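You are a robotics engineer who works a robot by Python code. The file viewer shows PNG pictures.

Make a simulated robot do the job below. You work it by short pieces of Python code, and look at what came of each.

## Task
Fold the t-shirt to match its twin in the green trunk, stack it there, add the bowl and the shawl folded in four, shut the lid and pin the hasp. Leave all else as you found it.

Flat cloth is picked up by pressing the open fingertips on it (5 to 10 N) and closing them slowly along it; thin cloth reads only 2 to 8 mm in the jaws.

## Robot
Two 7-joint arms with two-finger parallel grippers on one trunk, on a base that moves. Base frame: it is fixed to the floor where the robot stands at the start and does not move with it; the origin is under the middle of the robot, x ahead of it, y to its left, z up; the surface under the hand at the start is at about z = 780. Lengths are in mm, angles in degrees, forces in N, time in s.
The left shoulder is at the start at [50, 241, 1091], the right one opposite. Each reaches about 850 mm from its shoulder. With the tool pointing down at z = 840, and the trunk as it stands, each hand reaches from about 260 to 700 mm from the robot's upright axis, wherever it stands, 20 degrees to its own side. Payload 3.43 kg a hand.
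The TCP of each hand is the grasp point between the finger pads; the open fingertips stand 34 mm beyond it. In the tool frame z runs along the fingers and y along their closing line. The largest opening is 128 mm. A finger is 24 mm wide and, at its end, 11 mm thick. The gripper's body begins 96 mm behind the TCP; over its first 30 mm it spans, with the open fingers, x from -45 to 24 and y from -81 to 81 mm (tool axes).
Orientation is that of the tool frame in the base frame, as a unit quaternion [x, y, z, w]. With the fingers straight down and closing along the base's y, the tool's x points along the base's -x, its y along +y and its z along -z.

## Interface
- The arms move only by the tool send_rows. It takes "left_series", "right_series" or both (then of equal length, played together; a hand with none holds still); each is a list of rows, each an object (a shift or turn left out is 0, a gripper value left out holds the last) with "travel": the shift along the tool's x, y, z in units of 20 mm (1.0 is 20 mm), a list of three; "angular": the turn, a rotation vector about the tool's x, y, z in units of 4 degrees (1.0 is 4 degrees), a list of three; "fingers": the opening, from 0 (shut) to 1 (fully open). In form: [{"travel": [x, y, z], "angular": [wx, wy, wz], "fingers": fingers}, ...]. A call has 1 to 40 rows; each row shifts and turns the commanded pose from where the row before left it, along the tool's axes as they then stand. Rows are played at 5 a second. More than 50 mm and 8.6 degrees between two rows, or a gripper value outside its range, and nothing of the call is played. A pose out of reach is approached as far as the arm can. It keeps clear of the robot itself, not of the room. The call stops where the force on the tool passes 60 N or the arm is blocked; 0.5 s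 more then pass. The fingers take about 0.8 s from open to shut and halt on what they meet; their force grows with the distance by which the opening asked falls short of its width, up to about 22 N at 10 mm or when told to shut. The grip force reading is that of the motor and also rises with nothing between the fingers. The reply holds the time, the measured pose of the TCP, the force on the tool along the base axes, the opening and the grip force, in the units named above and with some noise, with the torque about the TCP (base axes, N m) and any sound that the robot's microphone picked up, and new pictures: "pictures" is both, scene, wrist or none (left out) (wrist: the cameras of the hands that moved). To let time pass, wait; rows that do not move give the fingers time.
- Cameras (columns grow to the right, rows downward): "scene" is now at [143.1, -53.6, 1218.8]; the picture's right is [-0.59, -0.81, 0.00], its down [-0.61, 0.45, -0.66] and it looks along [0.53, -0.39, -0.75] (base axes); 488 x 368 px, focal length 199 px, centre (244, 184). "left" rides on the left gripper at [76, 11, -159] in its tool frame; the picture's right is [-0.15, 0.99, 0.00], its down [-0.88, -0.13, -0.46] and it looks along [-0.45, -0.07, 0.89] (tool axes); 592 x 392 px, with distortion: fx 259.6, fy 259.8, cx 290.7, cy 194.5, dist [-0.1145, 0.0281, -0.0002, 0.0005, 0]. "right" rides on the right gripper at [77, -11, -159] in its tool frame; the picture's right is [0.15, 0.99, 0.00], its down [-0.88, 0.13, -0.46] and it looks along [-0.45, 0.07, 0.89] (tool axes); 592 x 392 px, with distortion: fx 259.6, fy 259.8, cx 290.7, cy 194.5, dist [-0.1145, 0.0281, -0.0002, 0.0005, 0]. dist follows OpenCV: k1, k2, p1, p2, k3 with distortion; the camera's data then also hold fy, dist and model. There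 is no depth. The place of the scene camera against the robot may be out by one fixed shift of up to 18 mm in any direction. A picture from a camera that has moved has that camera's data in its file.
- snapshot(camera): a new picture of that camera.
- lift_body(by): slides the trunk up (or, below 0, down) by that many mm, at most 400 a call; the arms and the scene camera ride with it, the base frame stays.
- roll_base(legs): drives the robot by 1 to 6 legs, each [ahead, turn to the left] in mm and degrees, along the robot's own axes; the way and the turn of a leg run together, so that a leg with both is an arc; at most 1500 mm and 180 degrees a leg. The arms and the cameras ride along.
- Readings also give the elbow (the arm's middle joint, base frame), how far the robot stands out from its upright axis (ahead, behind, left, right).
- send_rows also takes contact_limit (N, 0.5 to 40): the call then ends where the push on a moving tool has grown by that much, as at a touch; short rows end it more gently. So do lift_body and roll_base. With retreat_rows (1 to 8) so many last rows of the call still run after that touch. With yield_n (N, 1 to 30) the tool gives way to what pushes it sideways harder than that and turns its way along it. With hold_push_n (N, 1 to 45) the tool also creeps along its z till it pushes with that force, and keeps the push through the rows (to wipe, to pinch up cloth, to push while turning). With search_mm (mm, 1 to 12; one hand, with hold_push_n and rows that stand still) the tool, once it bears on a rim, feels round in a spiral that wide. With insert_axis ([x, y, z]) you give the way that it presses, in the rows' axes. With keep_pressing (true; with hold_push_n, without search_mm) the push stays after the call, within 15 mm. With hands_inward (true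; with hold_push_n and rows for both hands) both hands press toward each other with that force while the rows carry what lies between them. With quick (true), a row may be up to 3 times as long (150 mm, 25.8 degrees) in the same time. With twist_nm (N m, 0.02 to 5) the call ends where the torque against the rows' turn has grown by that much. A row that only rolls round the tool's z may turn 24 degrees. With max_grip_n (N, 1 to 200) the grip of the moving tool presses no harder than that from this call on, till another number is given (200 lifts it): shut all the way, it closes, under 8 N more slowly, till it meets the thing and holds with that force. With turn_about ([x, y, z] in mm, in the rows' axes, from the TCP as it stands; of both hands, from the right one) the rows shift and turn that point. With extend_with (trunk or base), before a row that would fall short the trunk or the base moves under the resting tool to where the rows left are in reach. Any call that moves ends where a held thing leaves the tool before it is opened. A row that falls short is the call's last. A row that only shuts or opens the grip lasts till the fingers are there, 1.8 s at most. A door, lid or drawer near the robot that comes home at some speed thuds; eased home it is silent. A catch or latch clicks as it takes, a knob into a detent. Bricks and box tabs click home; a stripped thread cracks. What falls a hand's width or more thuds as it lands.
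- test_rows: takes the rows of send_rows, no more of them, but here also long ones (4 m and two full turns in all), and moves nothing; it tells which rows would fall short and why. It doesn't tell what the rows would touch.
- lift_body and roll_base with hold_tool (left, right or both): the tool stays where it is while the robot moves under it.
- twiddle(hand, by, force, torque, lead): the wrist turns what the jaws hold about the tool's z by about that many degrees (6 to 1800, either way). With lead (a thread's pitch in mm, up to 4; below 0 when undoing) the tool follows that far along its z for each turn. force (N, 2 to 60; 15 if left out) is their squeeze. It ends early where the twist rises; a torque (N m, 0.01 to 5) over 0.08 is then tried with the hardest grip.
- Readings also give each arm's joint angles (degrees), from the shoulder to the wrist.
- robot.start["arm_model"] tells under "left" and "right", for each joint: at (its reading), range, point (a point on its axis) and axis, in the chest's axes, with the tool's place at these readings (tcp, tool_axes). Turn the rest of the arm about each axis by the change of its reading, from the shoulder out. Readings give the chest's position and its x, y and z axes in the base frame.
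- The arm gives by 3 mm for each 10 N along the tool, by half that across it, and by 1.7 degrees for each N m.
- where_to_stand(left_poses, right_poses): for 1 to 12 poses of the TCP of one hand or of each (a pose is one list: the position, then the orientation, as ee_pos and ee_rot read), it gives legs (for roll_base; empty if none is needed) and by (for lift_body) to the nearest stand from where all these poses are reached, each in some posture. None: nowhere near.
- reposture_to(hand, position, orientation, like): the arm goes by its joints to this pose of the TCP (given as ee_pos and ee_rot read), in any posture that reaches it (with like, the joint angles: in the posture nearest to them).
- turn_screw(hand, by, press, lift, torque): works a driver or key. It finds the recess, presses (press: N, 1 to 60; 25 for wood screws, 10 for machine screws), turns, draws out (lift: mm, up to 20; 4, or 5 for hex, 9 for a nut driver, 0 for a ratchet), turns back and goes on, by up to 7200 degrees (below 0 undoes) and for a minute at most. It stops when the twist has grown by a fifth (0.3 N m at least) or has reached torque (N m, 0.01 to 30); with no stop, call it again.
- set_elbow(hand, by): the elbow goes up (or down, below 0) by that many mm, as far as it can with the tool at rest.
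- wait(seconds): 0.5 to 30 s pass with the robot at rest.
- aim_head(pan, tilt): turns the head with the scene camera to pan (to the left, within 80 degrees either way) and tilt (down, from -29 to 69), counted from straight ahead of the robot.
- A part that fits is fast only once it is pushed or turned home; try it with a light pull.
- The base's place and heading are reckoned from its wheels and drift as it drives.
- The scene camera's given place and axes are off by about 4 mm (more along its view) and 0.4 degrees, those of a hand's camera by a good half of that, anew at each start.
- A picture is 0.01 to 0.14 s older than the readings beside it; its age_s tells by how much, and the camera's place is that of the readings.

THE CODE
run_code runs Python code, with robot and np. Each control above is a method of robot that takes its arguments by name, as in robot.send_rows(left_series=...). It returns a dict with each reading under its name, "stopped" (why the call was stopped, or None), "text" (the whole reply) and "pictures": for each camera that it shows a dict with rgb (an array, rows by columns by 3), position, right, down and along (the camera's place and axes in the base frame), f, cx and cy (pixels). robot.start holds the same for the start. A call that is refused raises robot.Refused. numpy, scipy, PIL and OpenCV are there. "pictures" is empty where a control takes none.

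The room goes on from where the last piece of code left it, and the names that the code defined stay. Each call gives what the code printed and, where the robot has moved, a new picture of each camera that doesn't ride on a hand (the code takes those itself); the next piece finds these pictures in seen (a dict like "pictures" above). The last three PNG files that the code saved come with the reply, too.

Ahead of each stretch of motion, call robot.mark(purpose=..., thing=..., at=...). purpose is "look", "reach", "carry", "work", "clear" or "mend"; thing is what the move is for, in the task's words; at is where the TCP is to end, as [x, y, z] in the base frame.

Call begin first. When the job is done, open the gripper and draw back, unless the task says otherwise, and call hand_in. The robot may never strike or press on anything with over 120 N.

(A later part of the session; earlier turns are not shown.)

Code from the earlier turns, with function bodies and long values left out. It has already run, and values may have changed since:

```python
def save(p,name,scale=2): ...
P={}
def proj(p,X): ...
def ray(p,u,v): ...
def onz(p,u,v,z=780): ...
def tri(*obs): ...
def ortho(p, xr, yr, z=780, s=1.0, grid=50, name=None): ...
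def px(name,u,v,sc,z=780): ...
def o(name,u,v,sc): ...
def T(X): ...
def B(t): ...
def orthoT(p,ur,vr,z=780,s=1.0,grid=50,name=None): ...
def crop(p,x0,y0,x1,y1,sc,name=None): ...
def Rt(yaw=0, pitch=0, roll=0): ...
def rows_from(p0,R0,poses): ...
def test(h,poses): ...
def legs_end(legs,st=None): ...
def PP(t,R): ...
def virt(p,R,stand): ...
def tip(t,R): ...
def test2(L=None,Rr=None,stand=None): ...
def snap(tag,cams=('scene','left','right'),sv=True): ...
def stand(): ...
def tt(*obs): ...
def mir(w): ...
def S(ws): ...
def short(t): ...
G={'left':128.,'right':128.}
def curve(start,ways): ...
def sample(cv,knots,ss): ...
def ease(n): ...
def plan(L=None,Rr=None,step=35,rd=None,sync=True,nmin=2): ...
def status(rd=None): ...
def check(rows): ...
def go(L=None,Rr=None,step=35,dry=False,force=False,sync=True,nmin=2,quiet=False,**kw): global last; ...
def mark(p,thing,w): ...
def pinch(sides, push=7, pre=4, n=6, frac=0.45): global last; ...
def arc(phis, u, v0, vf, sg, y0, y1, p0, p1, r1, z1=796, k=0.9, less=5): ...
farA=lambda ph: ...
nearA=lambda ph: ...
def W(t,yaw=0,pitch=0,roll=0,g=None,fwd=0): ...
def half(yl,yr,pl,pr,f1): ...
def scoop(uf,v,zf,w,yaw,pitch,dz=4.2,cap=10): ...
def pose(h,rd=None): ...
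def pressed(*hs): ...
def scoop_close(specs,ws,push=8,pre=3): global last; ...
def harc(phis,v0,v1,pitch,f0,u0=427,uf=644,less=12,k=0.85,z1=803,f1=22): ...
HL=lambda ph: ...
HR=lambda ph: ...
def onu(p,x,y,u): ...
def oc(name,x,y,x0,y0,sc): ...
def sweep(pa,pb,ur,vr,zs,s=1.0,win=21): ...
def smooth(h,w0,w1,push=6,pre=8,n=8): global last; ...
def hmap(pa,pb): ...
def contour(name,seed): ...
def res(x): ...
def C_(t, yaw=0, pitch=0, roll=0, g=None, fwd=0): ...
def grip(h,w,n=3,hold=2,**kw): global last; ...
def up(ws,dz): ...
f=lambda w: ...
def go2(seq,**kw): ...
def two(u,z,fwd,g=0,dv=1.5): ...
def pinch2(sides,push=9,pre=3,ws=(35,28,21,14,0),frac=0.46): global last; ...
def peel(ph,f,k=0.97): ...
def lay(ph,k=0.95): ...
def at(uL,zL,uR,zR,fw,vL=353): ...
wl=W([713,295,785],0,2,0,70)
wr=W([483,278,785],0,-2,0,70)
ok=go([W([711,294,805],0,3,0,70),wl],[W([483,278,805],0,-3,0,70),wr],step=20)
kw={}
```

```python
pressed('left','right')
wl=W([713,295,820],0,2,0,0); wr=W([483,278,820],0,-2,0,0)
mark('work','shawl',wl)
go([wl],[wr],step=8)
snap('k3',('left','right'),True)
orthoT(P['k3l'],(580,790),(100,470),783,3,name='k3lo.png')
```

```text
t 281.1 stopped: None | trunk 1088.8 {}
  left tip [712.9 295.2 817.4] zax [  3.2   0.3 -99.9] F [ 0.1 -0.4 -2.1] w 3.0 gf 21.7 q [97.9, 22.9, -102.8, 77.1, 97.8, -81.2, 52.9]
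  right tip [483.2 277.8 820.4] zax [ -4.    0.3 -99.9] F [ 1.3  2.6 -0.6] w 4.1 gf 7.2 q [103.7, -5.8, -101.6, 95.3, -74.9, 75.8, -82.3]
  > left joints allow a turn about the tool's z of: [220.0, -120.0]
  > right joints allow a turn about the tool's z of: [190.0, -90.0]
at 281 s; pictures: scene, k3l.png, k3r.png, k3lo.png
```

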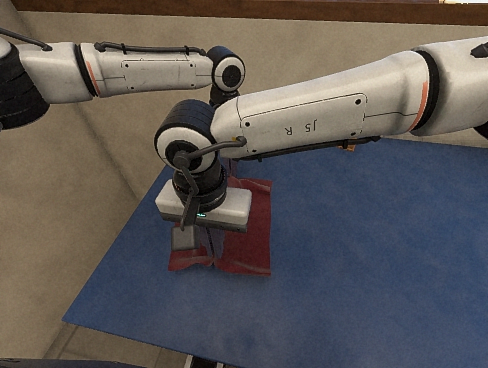

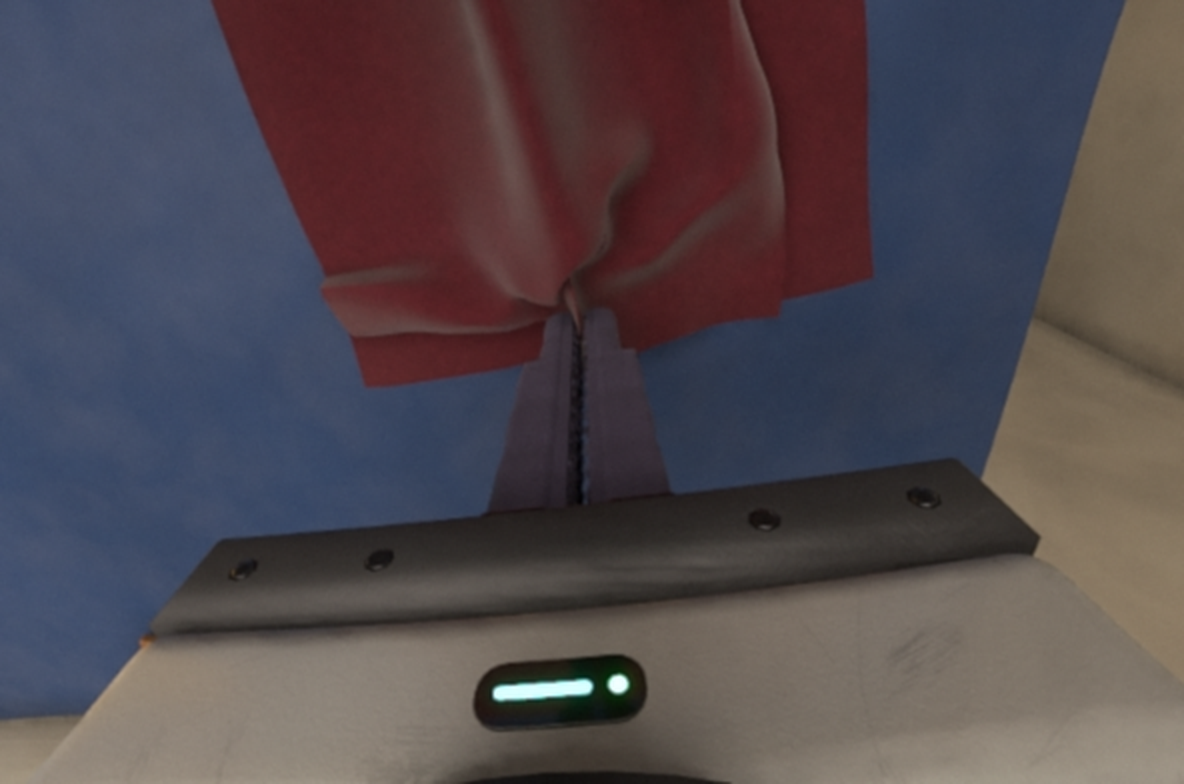

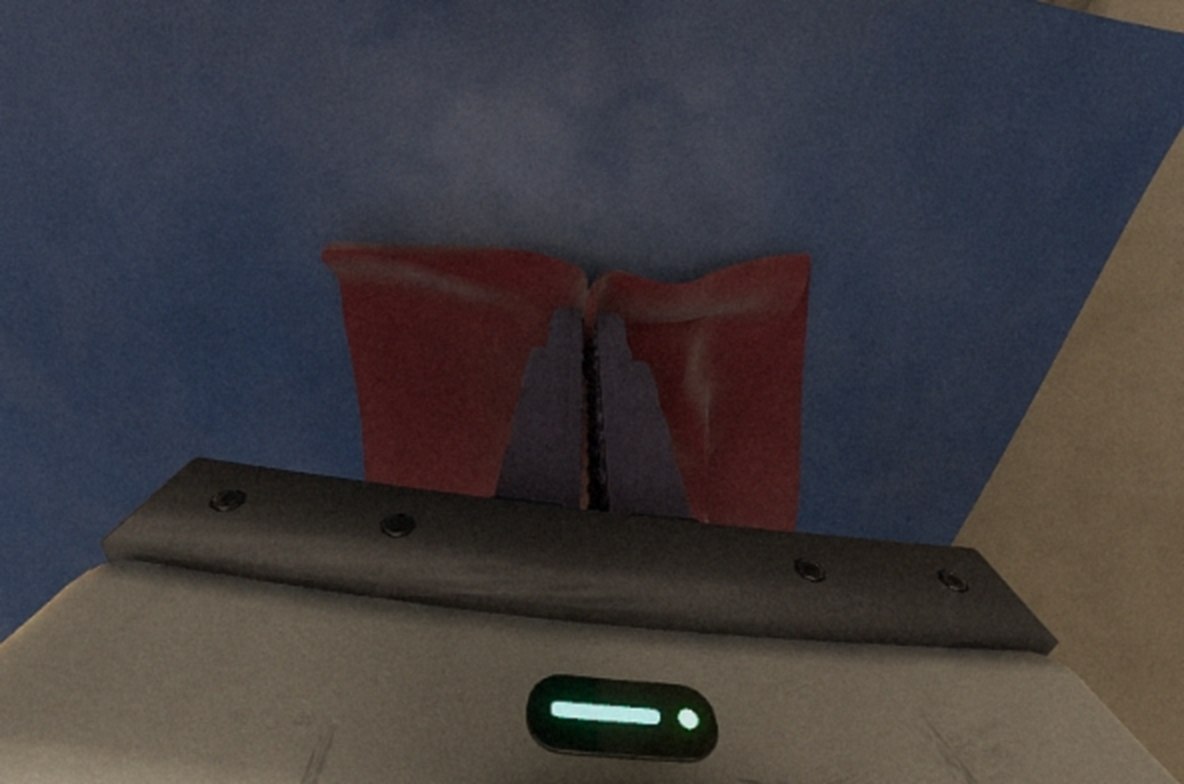

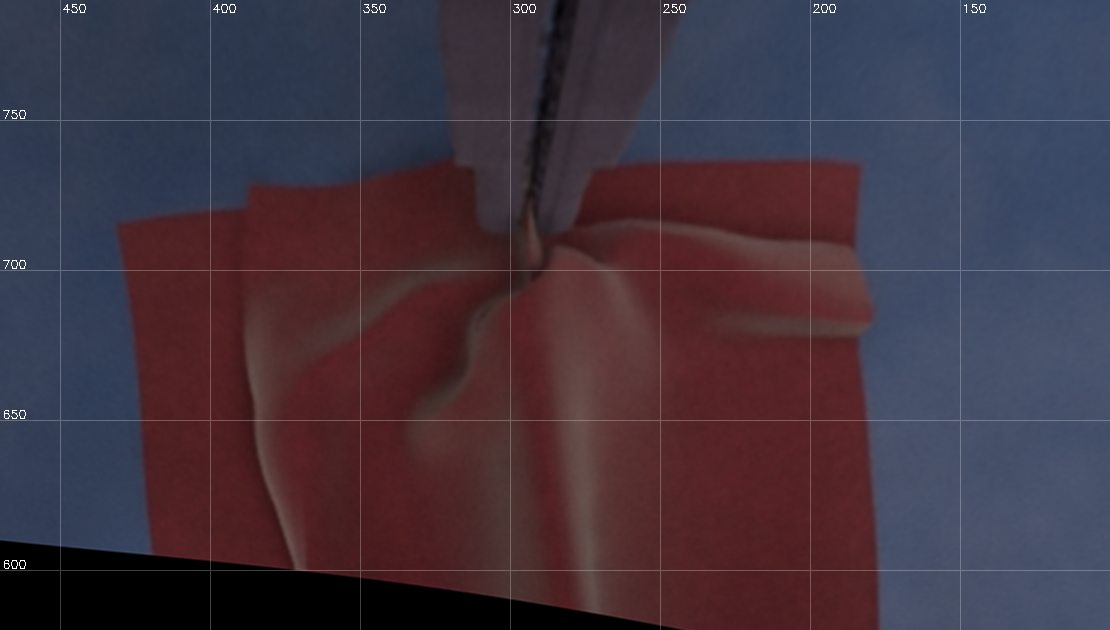

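```python
wl=W([716,305,799],0,-1,0,76); wr=W([486,280,840],0,-2,0,0)
mark('mend','shawl',wl)
go([W([715,304,800],0,0,0,0),W([715.5,305,799.5],0,-0.5,0,30),wl],[W([484,279,832],0,-2,0,0),W([485,280,837],0,-2,0,0),wr],step=10,nmin=4)
snap('k4',('left','right'),True)
orthoT(P['k4l'],(580,790),(100,470),783,3,name='k4lo.png')
```

```text
t 283.3 stopped: None | trunk 1088.8 {}
  left tip [715.5 304.7 798.6] zax [  -1.6    0.1 -100. ] F [ 1.4 -0.2 -0.9] w 76.2 gf 0.0 q [95.3, 22.3, -102.8, 72.7, 98.6, -81.8, 49.5]
  right tip [486.1 280.1 840.1] zax [  -3.    -0.4 -100. ] F [ 1.4  2.9 -0.3] w 4.1 gf 8.4 q [105.5, -6.1, -99.6, 94.2, -73.4, 78.1, -82.8]
  > left joints allow a turn about the tool's z of: [220.0, -120.0]
  > right joints allow a turn about the tool's z of: [180.0, -90.0]
at 283 s; pictures: scene, k4l.png, k4r.png, k4lo.png
```

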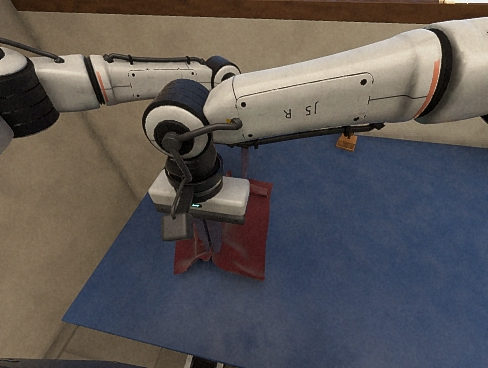

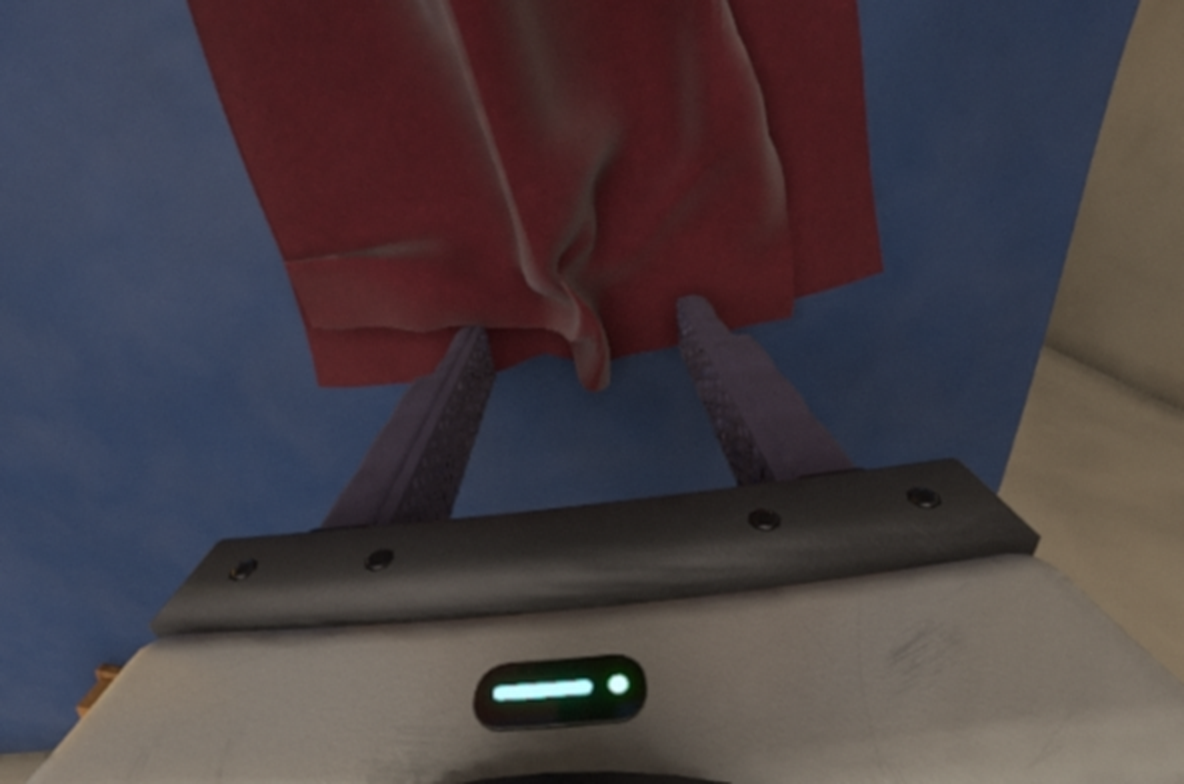

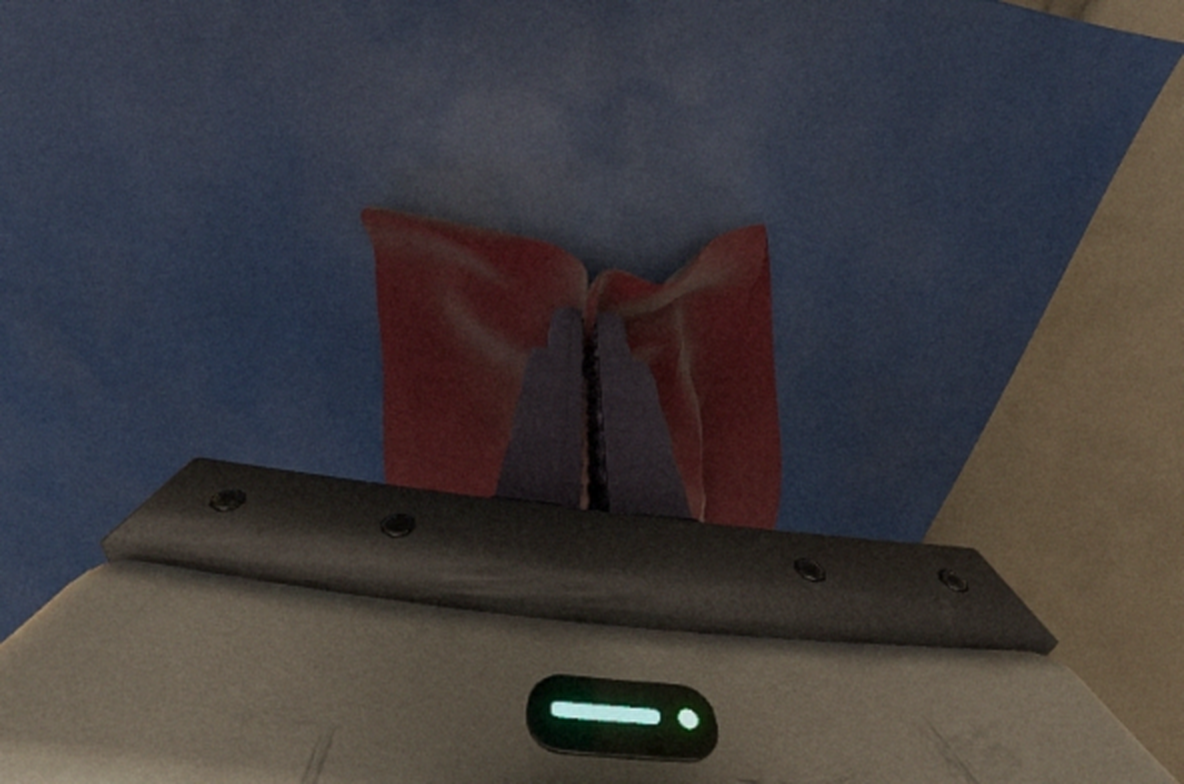

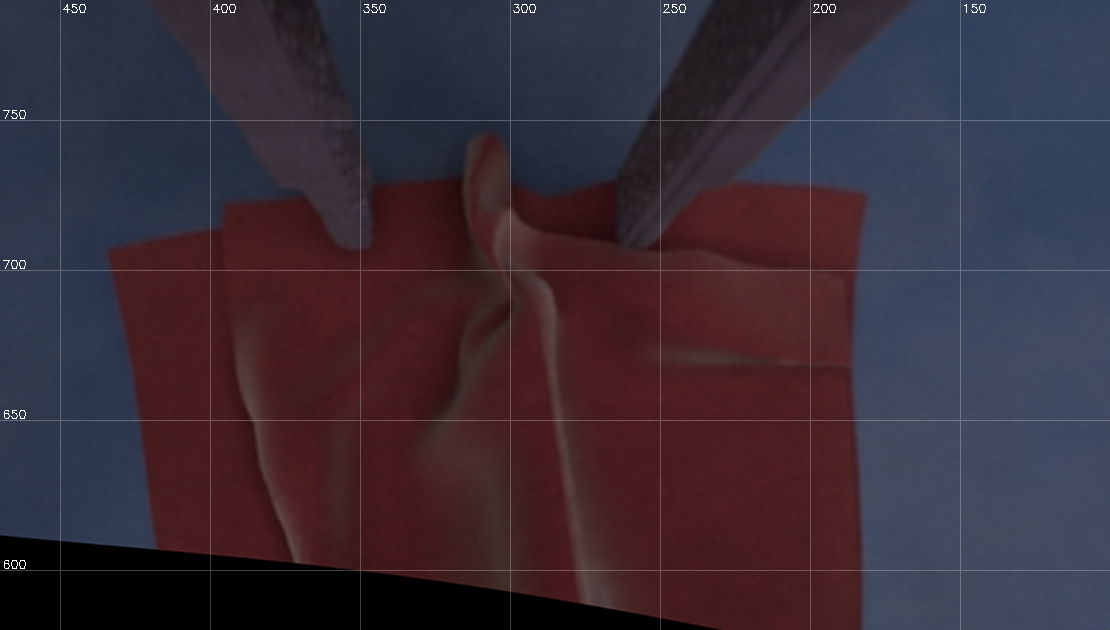

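```python
wl=W([714,300,785],0,-2,0,76)
mark('mend','shawl',W([714,330,783],0,-2,0,0))
go([wl],None,step=10,quiet=True)
rows=[{'travel':[0,0,0],'fingers':76/128} for _ in range(3)]
w=76
for x in (69,62,55,48,41,34,27,20,14):
    rows.append({'travel':[0,0.46*(w-x)/20,0],'fingers':x/128}); w=x
last=robot.send_rows(left_series=rows,hold_push_n=6); G['left']=14.; status()
snap('k5',('left',),True)
orthoT(P['k5l'],(580,790),(100,470),783,3,name='k5lo.png')
crop(P['k5l'],200,100,400,220,6,'k5lc.png')
```

```text
t 287.0 stopped: None | trunk 1088.8 {}
  left tip [714.1 327.1 783. ] zax [ -3.6  -0.7 -99.9] F [-1.  -4.   6.9] w 15.5 gf 3.7 q [93.2, 25.2, -102.4, 72.6, 97.9, -81.4, 46.3]
  right tip [486.3 280.1 840. ] zax [  -2.8   -0.4 -100. ] F [ 3.   3.6 -0.7] w 4.1 gf 8.7 q [105.5, -6.1, -99.7, 94.2, -73.5, 78.0, -82.8]
  > left joints allow a turn about the tool's z of: [210.0, -140.0]
at 287 s; pictures: scene, k5l.png, k5lo.png, k5lc.png
```

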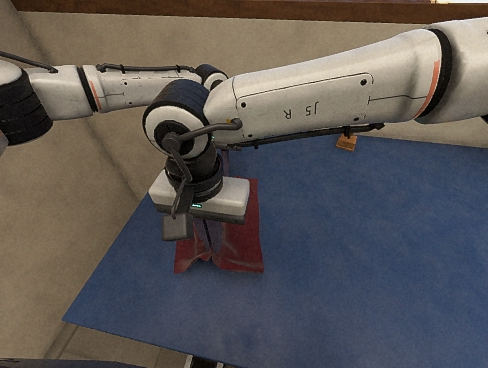

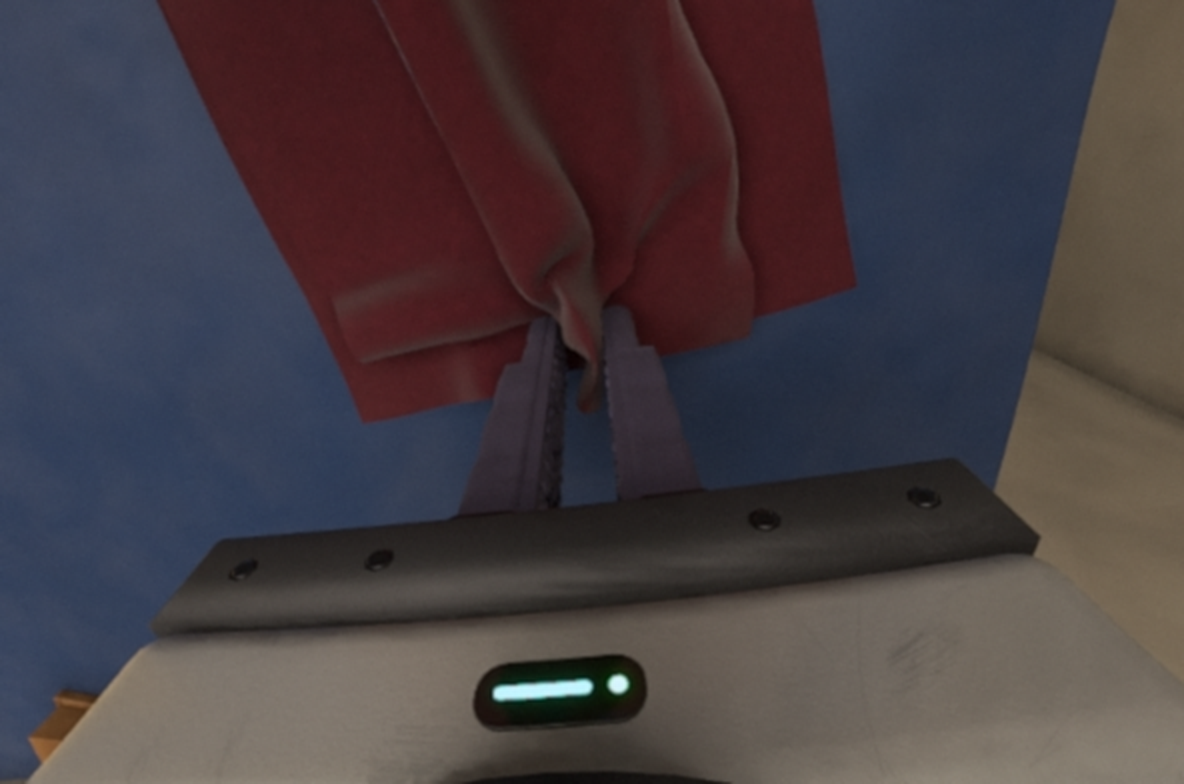

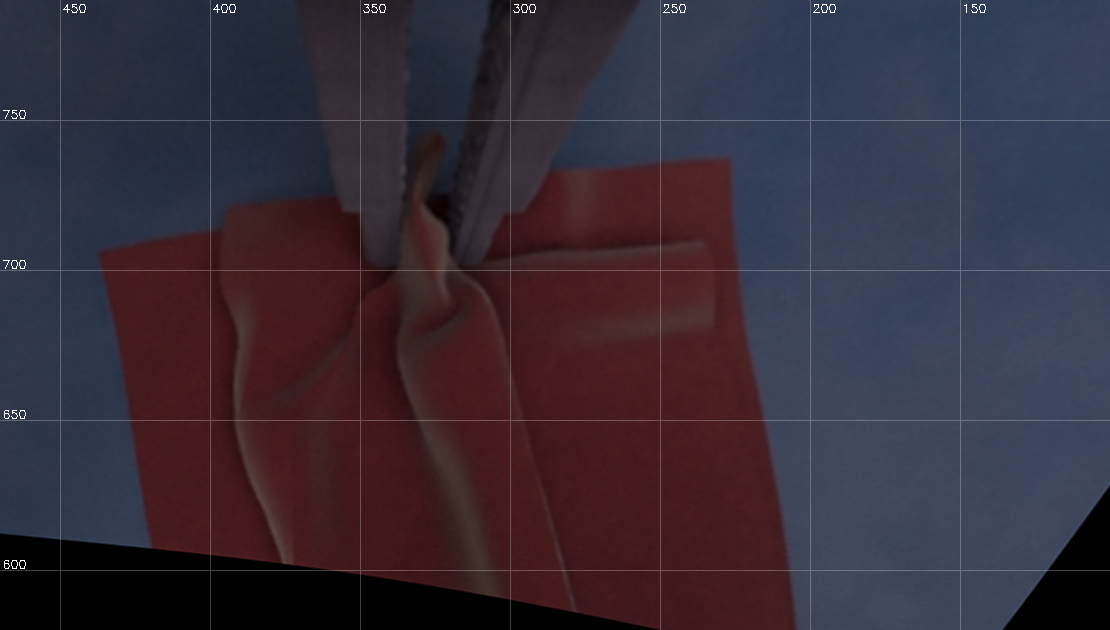

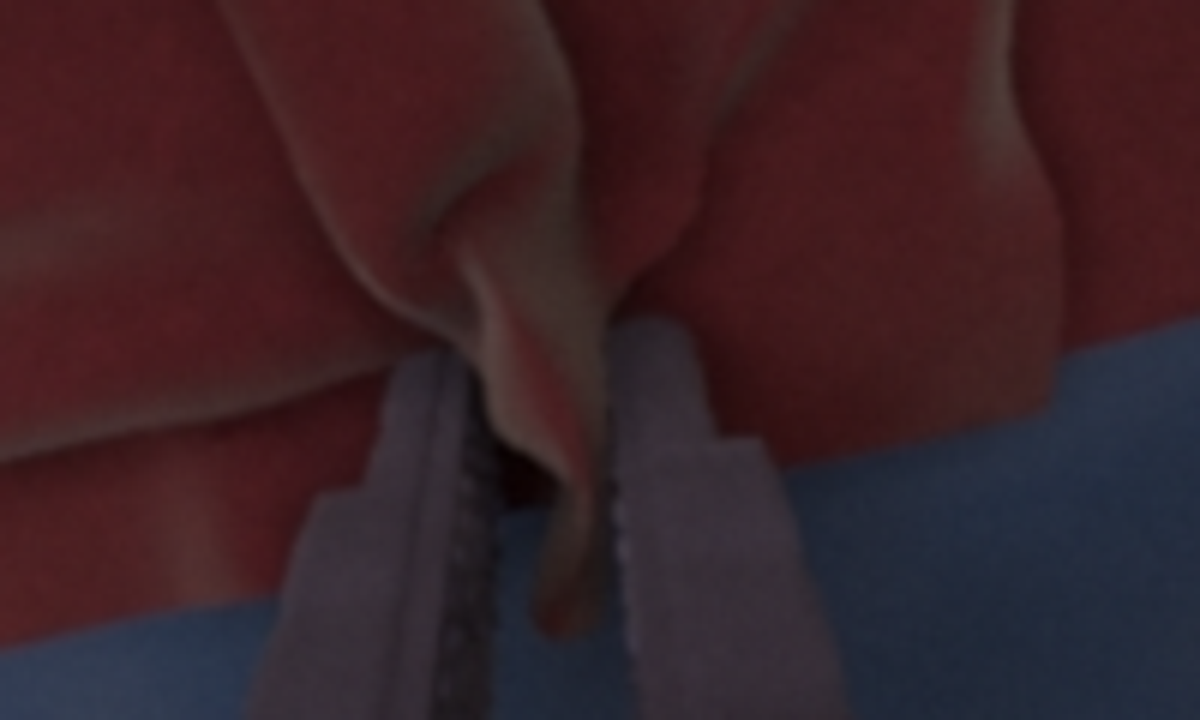

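```python
rows=[{'travel':[0,0.46*7/20,0],'fingers':7/128},{'travel':[0,0.46*3/20,-0.03],'fingers':0},{'travel':[0,0,-0.05],'fingers':0},{'travel':[0,0,-0.05],'fingers':0},{'travel':[0,0,0],'fingers':0}]
last=robot.send_rows(left_series=rows); G['left']=0.; status()
snap('k6',('left',),True)
pressed('left')
wl=W([716,315,830],0,0,0,0)
mark('work','shawl',wl)
go([W([714.5,328,800],0,-1.5,0,0),wl],None,step=10)
snap('k7',('left',),True)
orthoT(P['k7l'],(580,790),(100,470),783,3,name='k7lo.png')
```

```text
t 288.1 stopped: None | trunk 1088.7 {}
  left tip [714.1 333.1 783.3] zax [ -4.    0.1 -99.9] F [-0.6 -0.5  2.7] w 6.3 gf 3.1 q [93.3, 25.4, -102.5, 72.4, 97.9, -82.0, 45.9]
  right tip [486.2 280.3 839.9] zax [  -2.8   -0.4 -100. ] F [ 3.2  3.7 -0.8] w 4.1 gf 8.0 q [105.5, -6.1, -99.7, 94.3, -73.4, 78.0, -82.8]
  > left joints allow a turn about the tool's z of: [210.0, -140.0]
t 290.1 stopped: None | trunk 1088.8 {}
  left tip [715.6 314.7 829.7] zax [   0.6    0.4 -100. ] F [ 0.4  0.8 -1.2] w 5.9 gf 2.5 q [97.4, 24.8, -100.0, 75.3, 97.8, -85.0, 49.3]
  right tip [486.  280.1 840. ] zax [  -3.    -0.4 -100. ] F [ 1.7  3.1 -0.4] w 4.1 gf 8.4 q [105.5, -6.1, -99.7, 94.2, -73.4, 78.1, -82.8]
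  > left joints allow a turn about the tool's z of: [220.0, -120.0]
at 290 s; pictures: scene, k6l.png, k7l.png, k7lo.png
```

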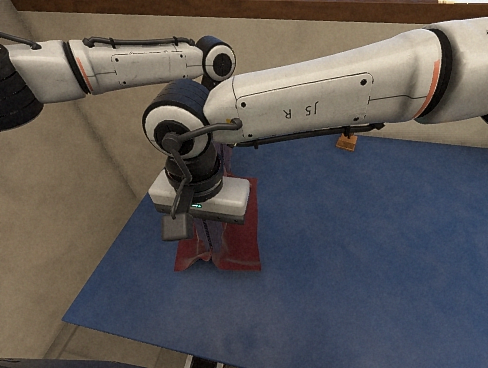

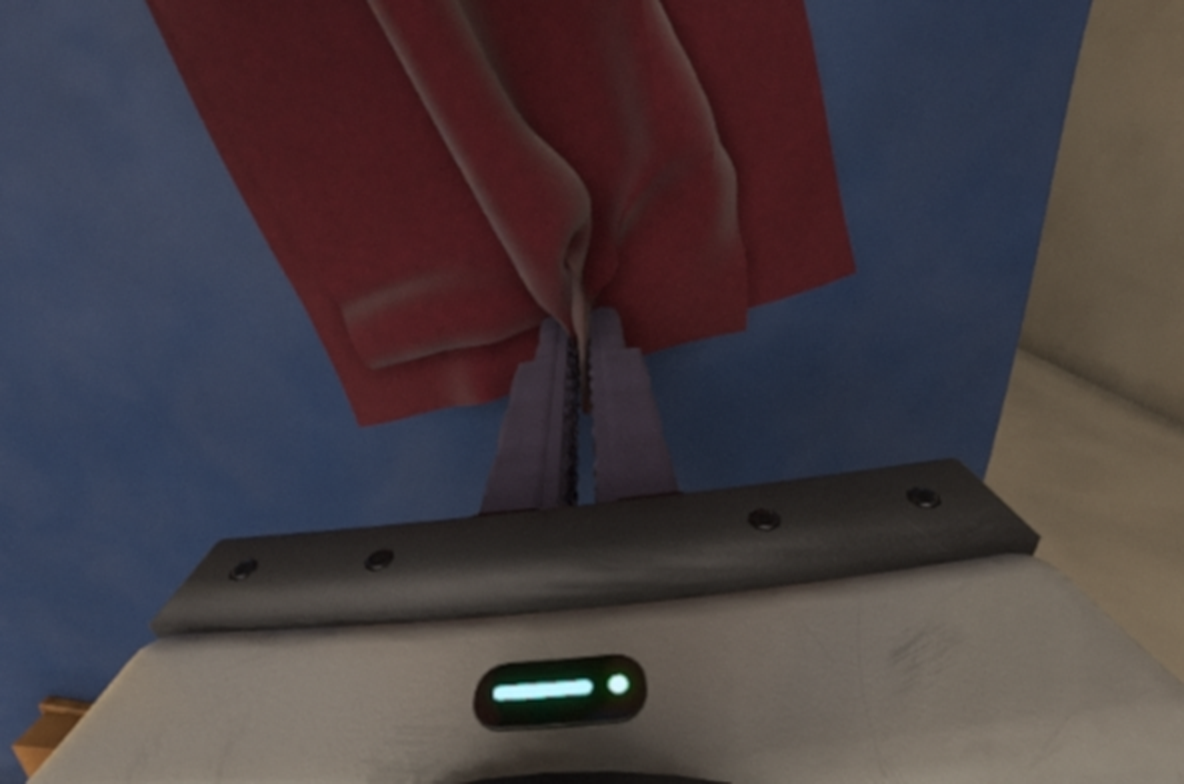

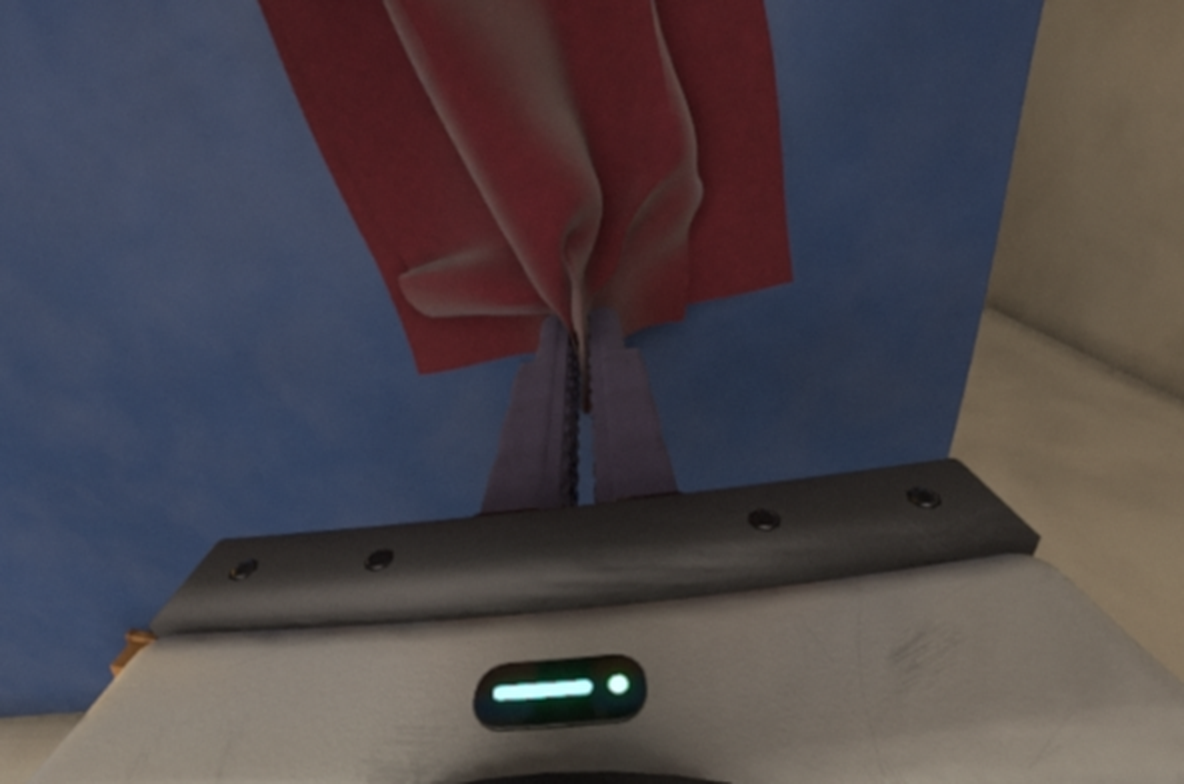

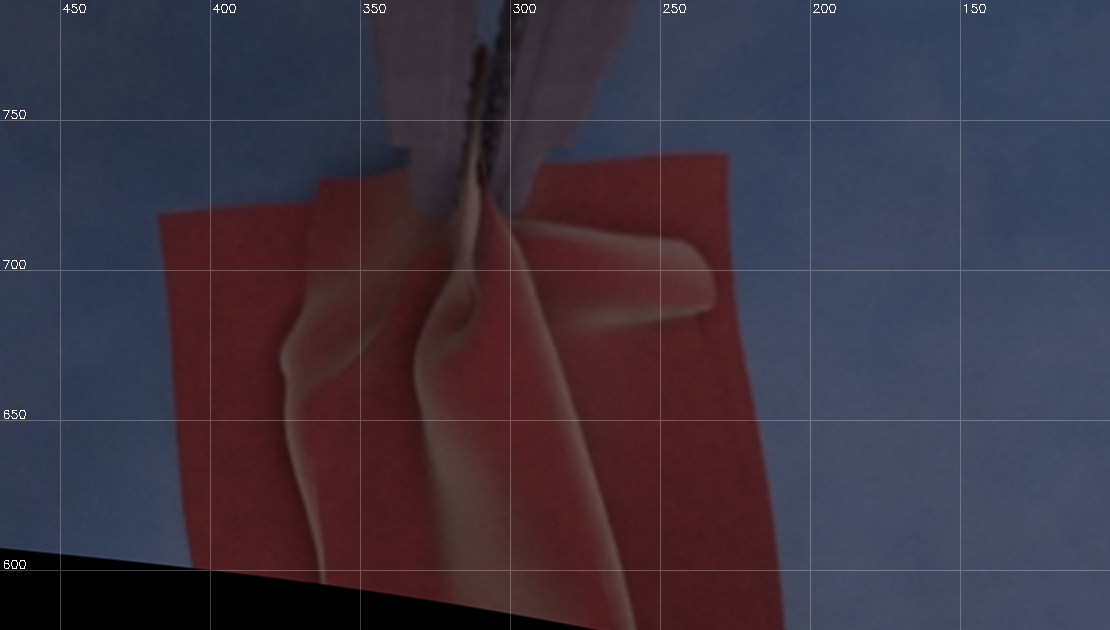

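```python
wl=W([718,303,875],0,4,0,0); wr=W([486,288,875],0,-4,0,0)
mark('work','shawl',wl)
go([wl],[wr],step=12)
snap('k8',('scene','left','right'),True)
```

```text
t 291.7 stopped: None | trunk 1089.9 {}
  left tip [718.5 303.8 875.1] zax [  6.4  -0.3 -99.8] F [ 1.3 -0.9 -1.3] w 5.9 gf 2.6 q [102.1, 24.9, -98.8, 78.0, 98.6, -86.3, 52.3]
  right tip [486.4 288.3 875.2] zax [ -7.4  -0.4 -99.7] F [ 1.1  1.8 -0.1] w 4.1 gf 8.3 q [106.9, -6.7, -95.7, 89.7, -68.8, 82.6, -86.2]
  > left joints allow a turn about the tool's z of: [220.0, -120.0]
  > right joints allow a turn about the tool's z of: [170.0, -90.0]
at 292 s; pictures: scene, k8s.png, k8l.png, k8r.png
```

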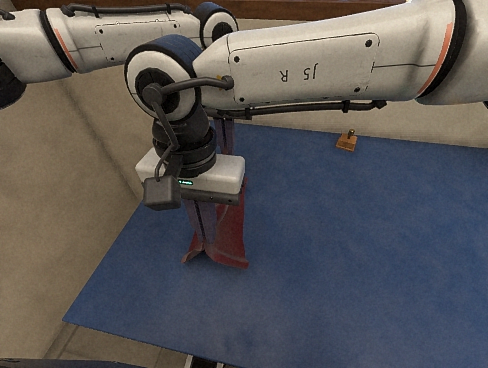

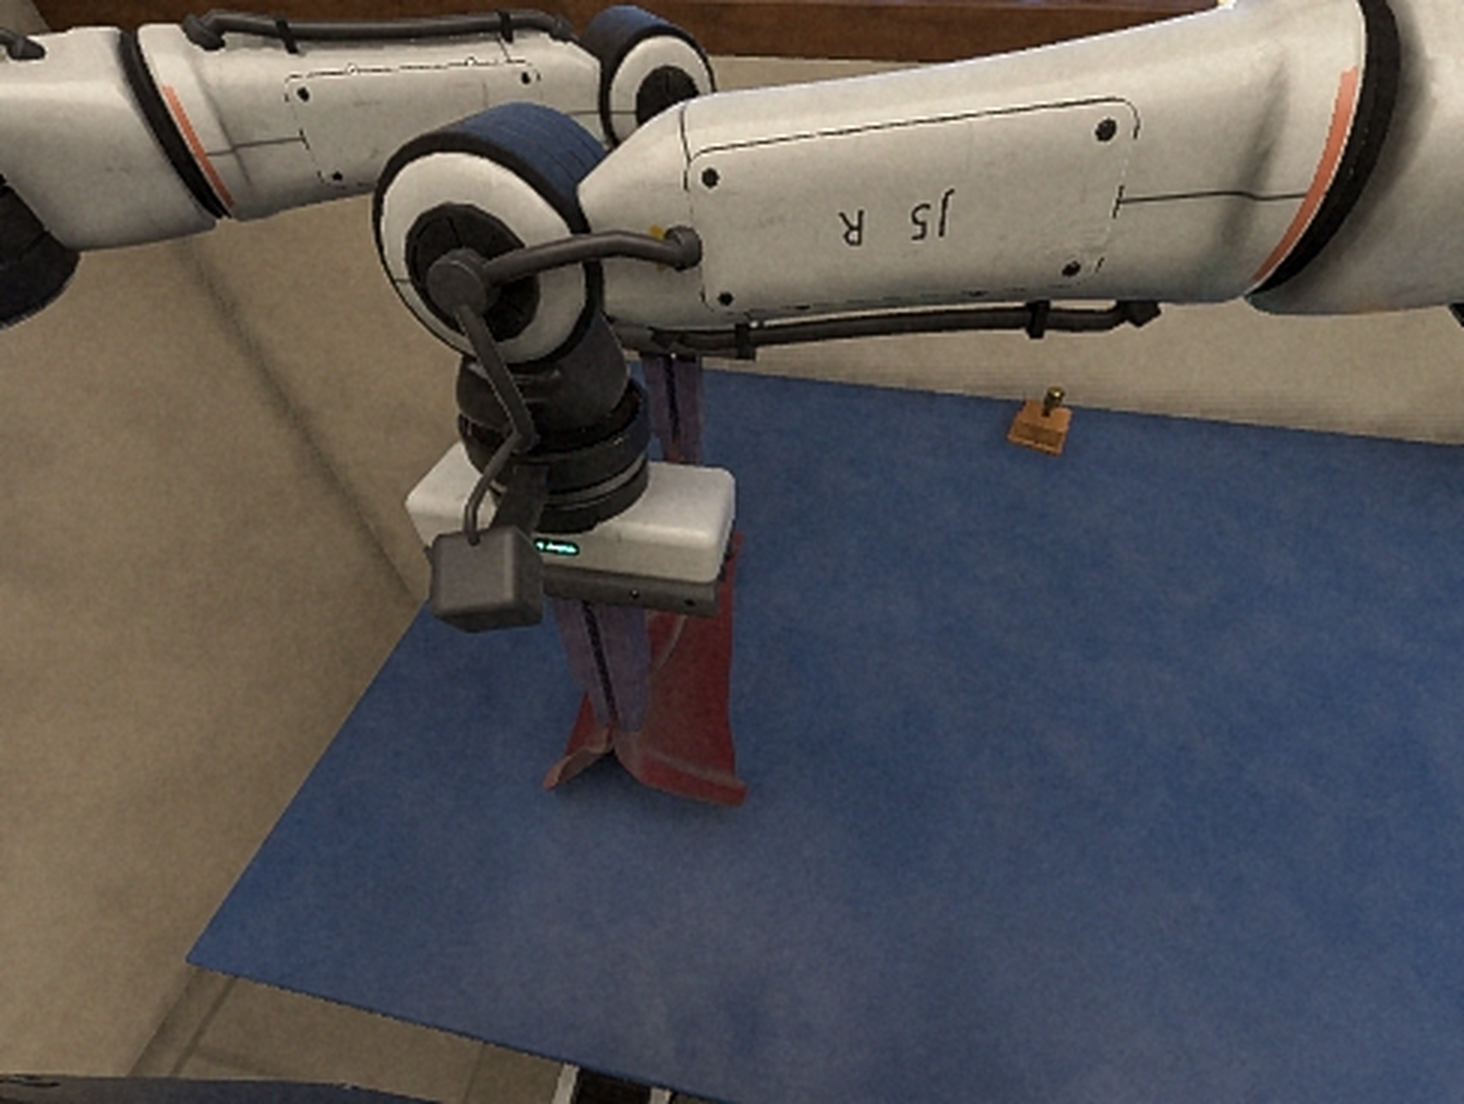

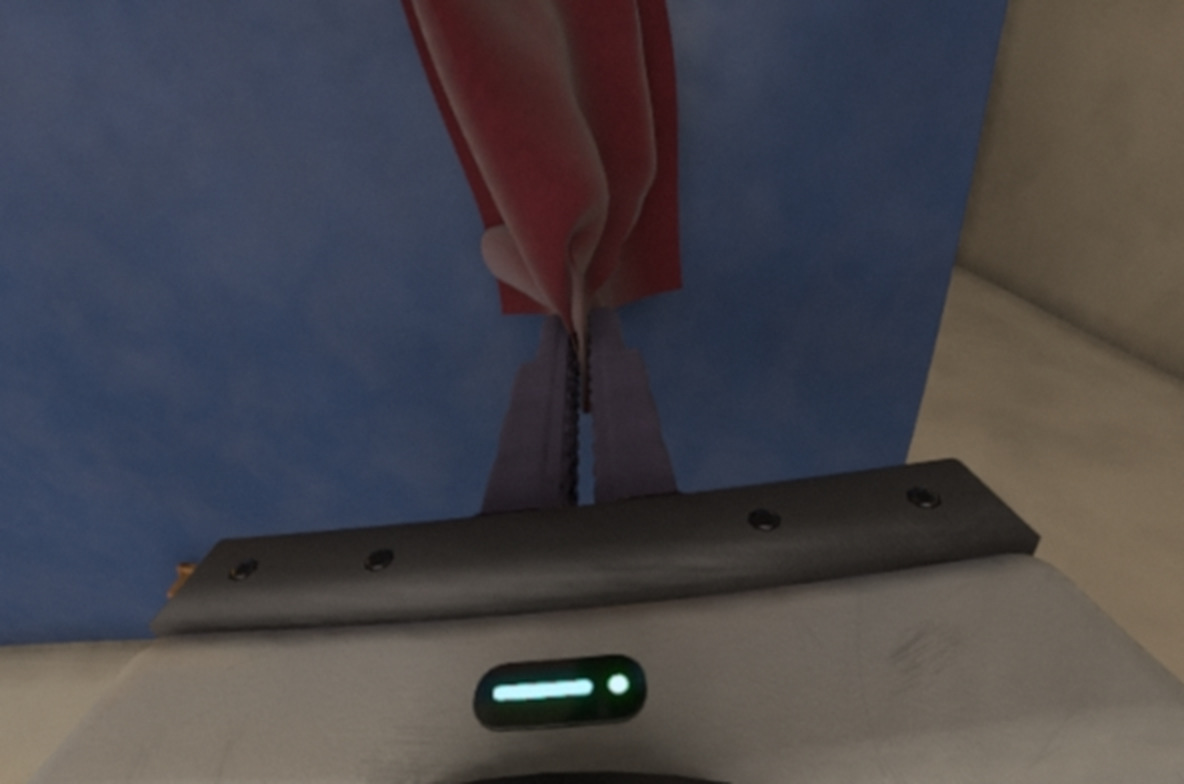

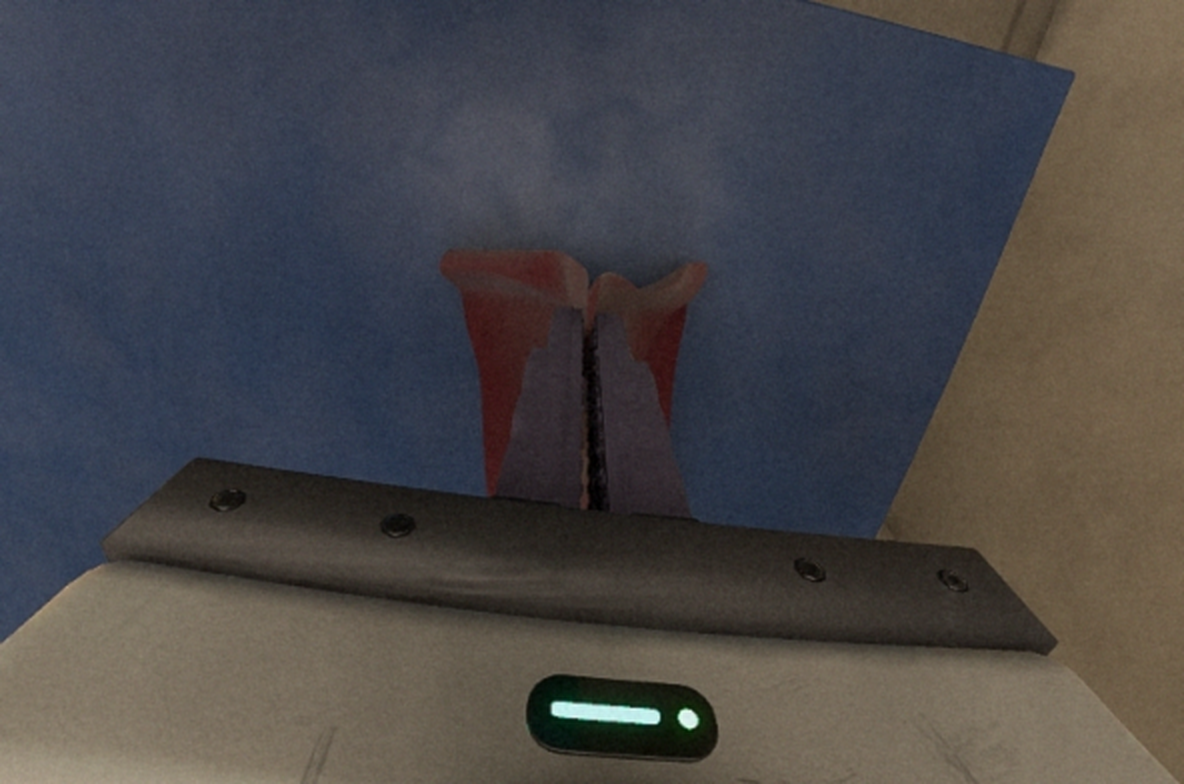

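```python
mark('carry','shawl',W([718,303,1060],0,4,0,0))
last=robot.lift_body(by=185); status()
snap('k9',('scene','left','right'),True)
print(stand())
```

```text
t 294.2 stopped: None | trunk 1230.4 {}
  left tip [ 718.5  304.1 1014.6] zax [  6.4  -0.3 -99.8] F [ 0.8 -1.4 -2. ] w 5.9 gf 2.6 q [102.1, 24.9, -99.2, 78.0, 98.8, -86.0, 52.3]
  right tip [ 486.5  288.  1014.1] zax [ -7.4  -0.4 -99.7] F [0.8 2.4 0.5] w 4.1 gf 8.2 q [107.2, -6.7, -96.2, 89.8, -68.5, 82.1, -86.4]
  > right hand out of reach, approached as far as the arm can: row 1
(array([165.5, 179.8]), np.float64(0.0))
at 296 s; pictures: scene, k9s.png, k9l.png, k9r.png
```

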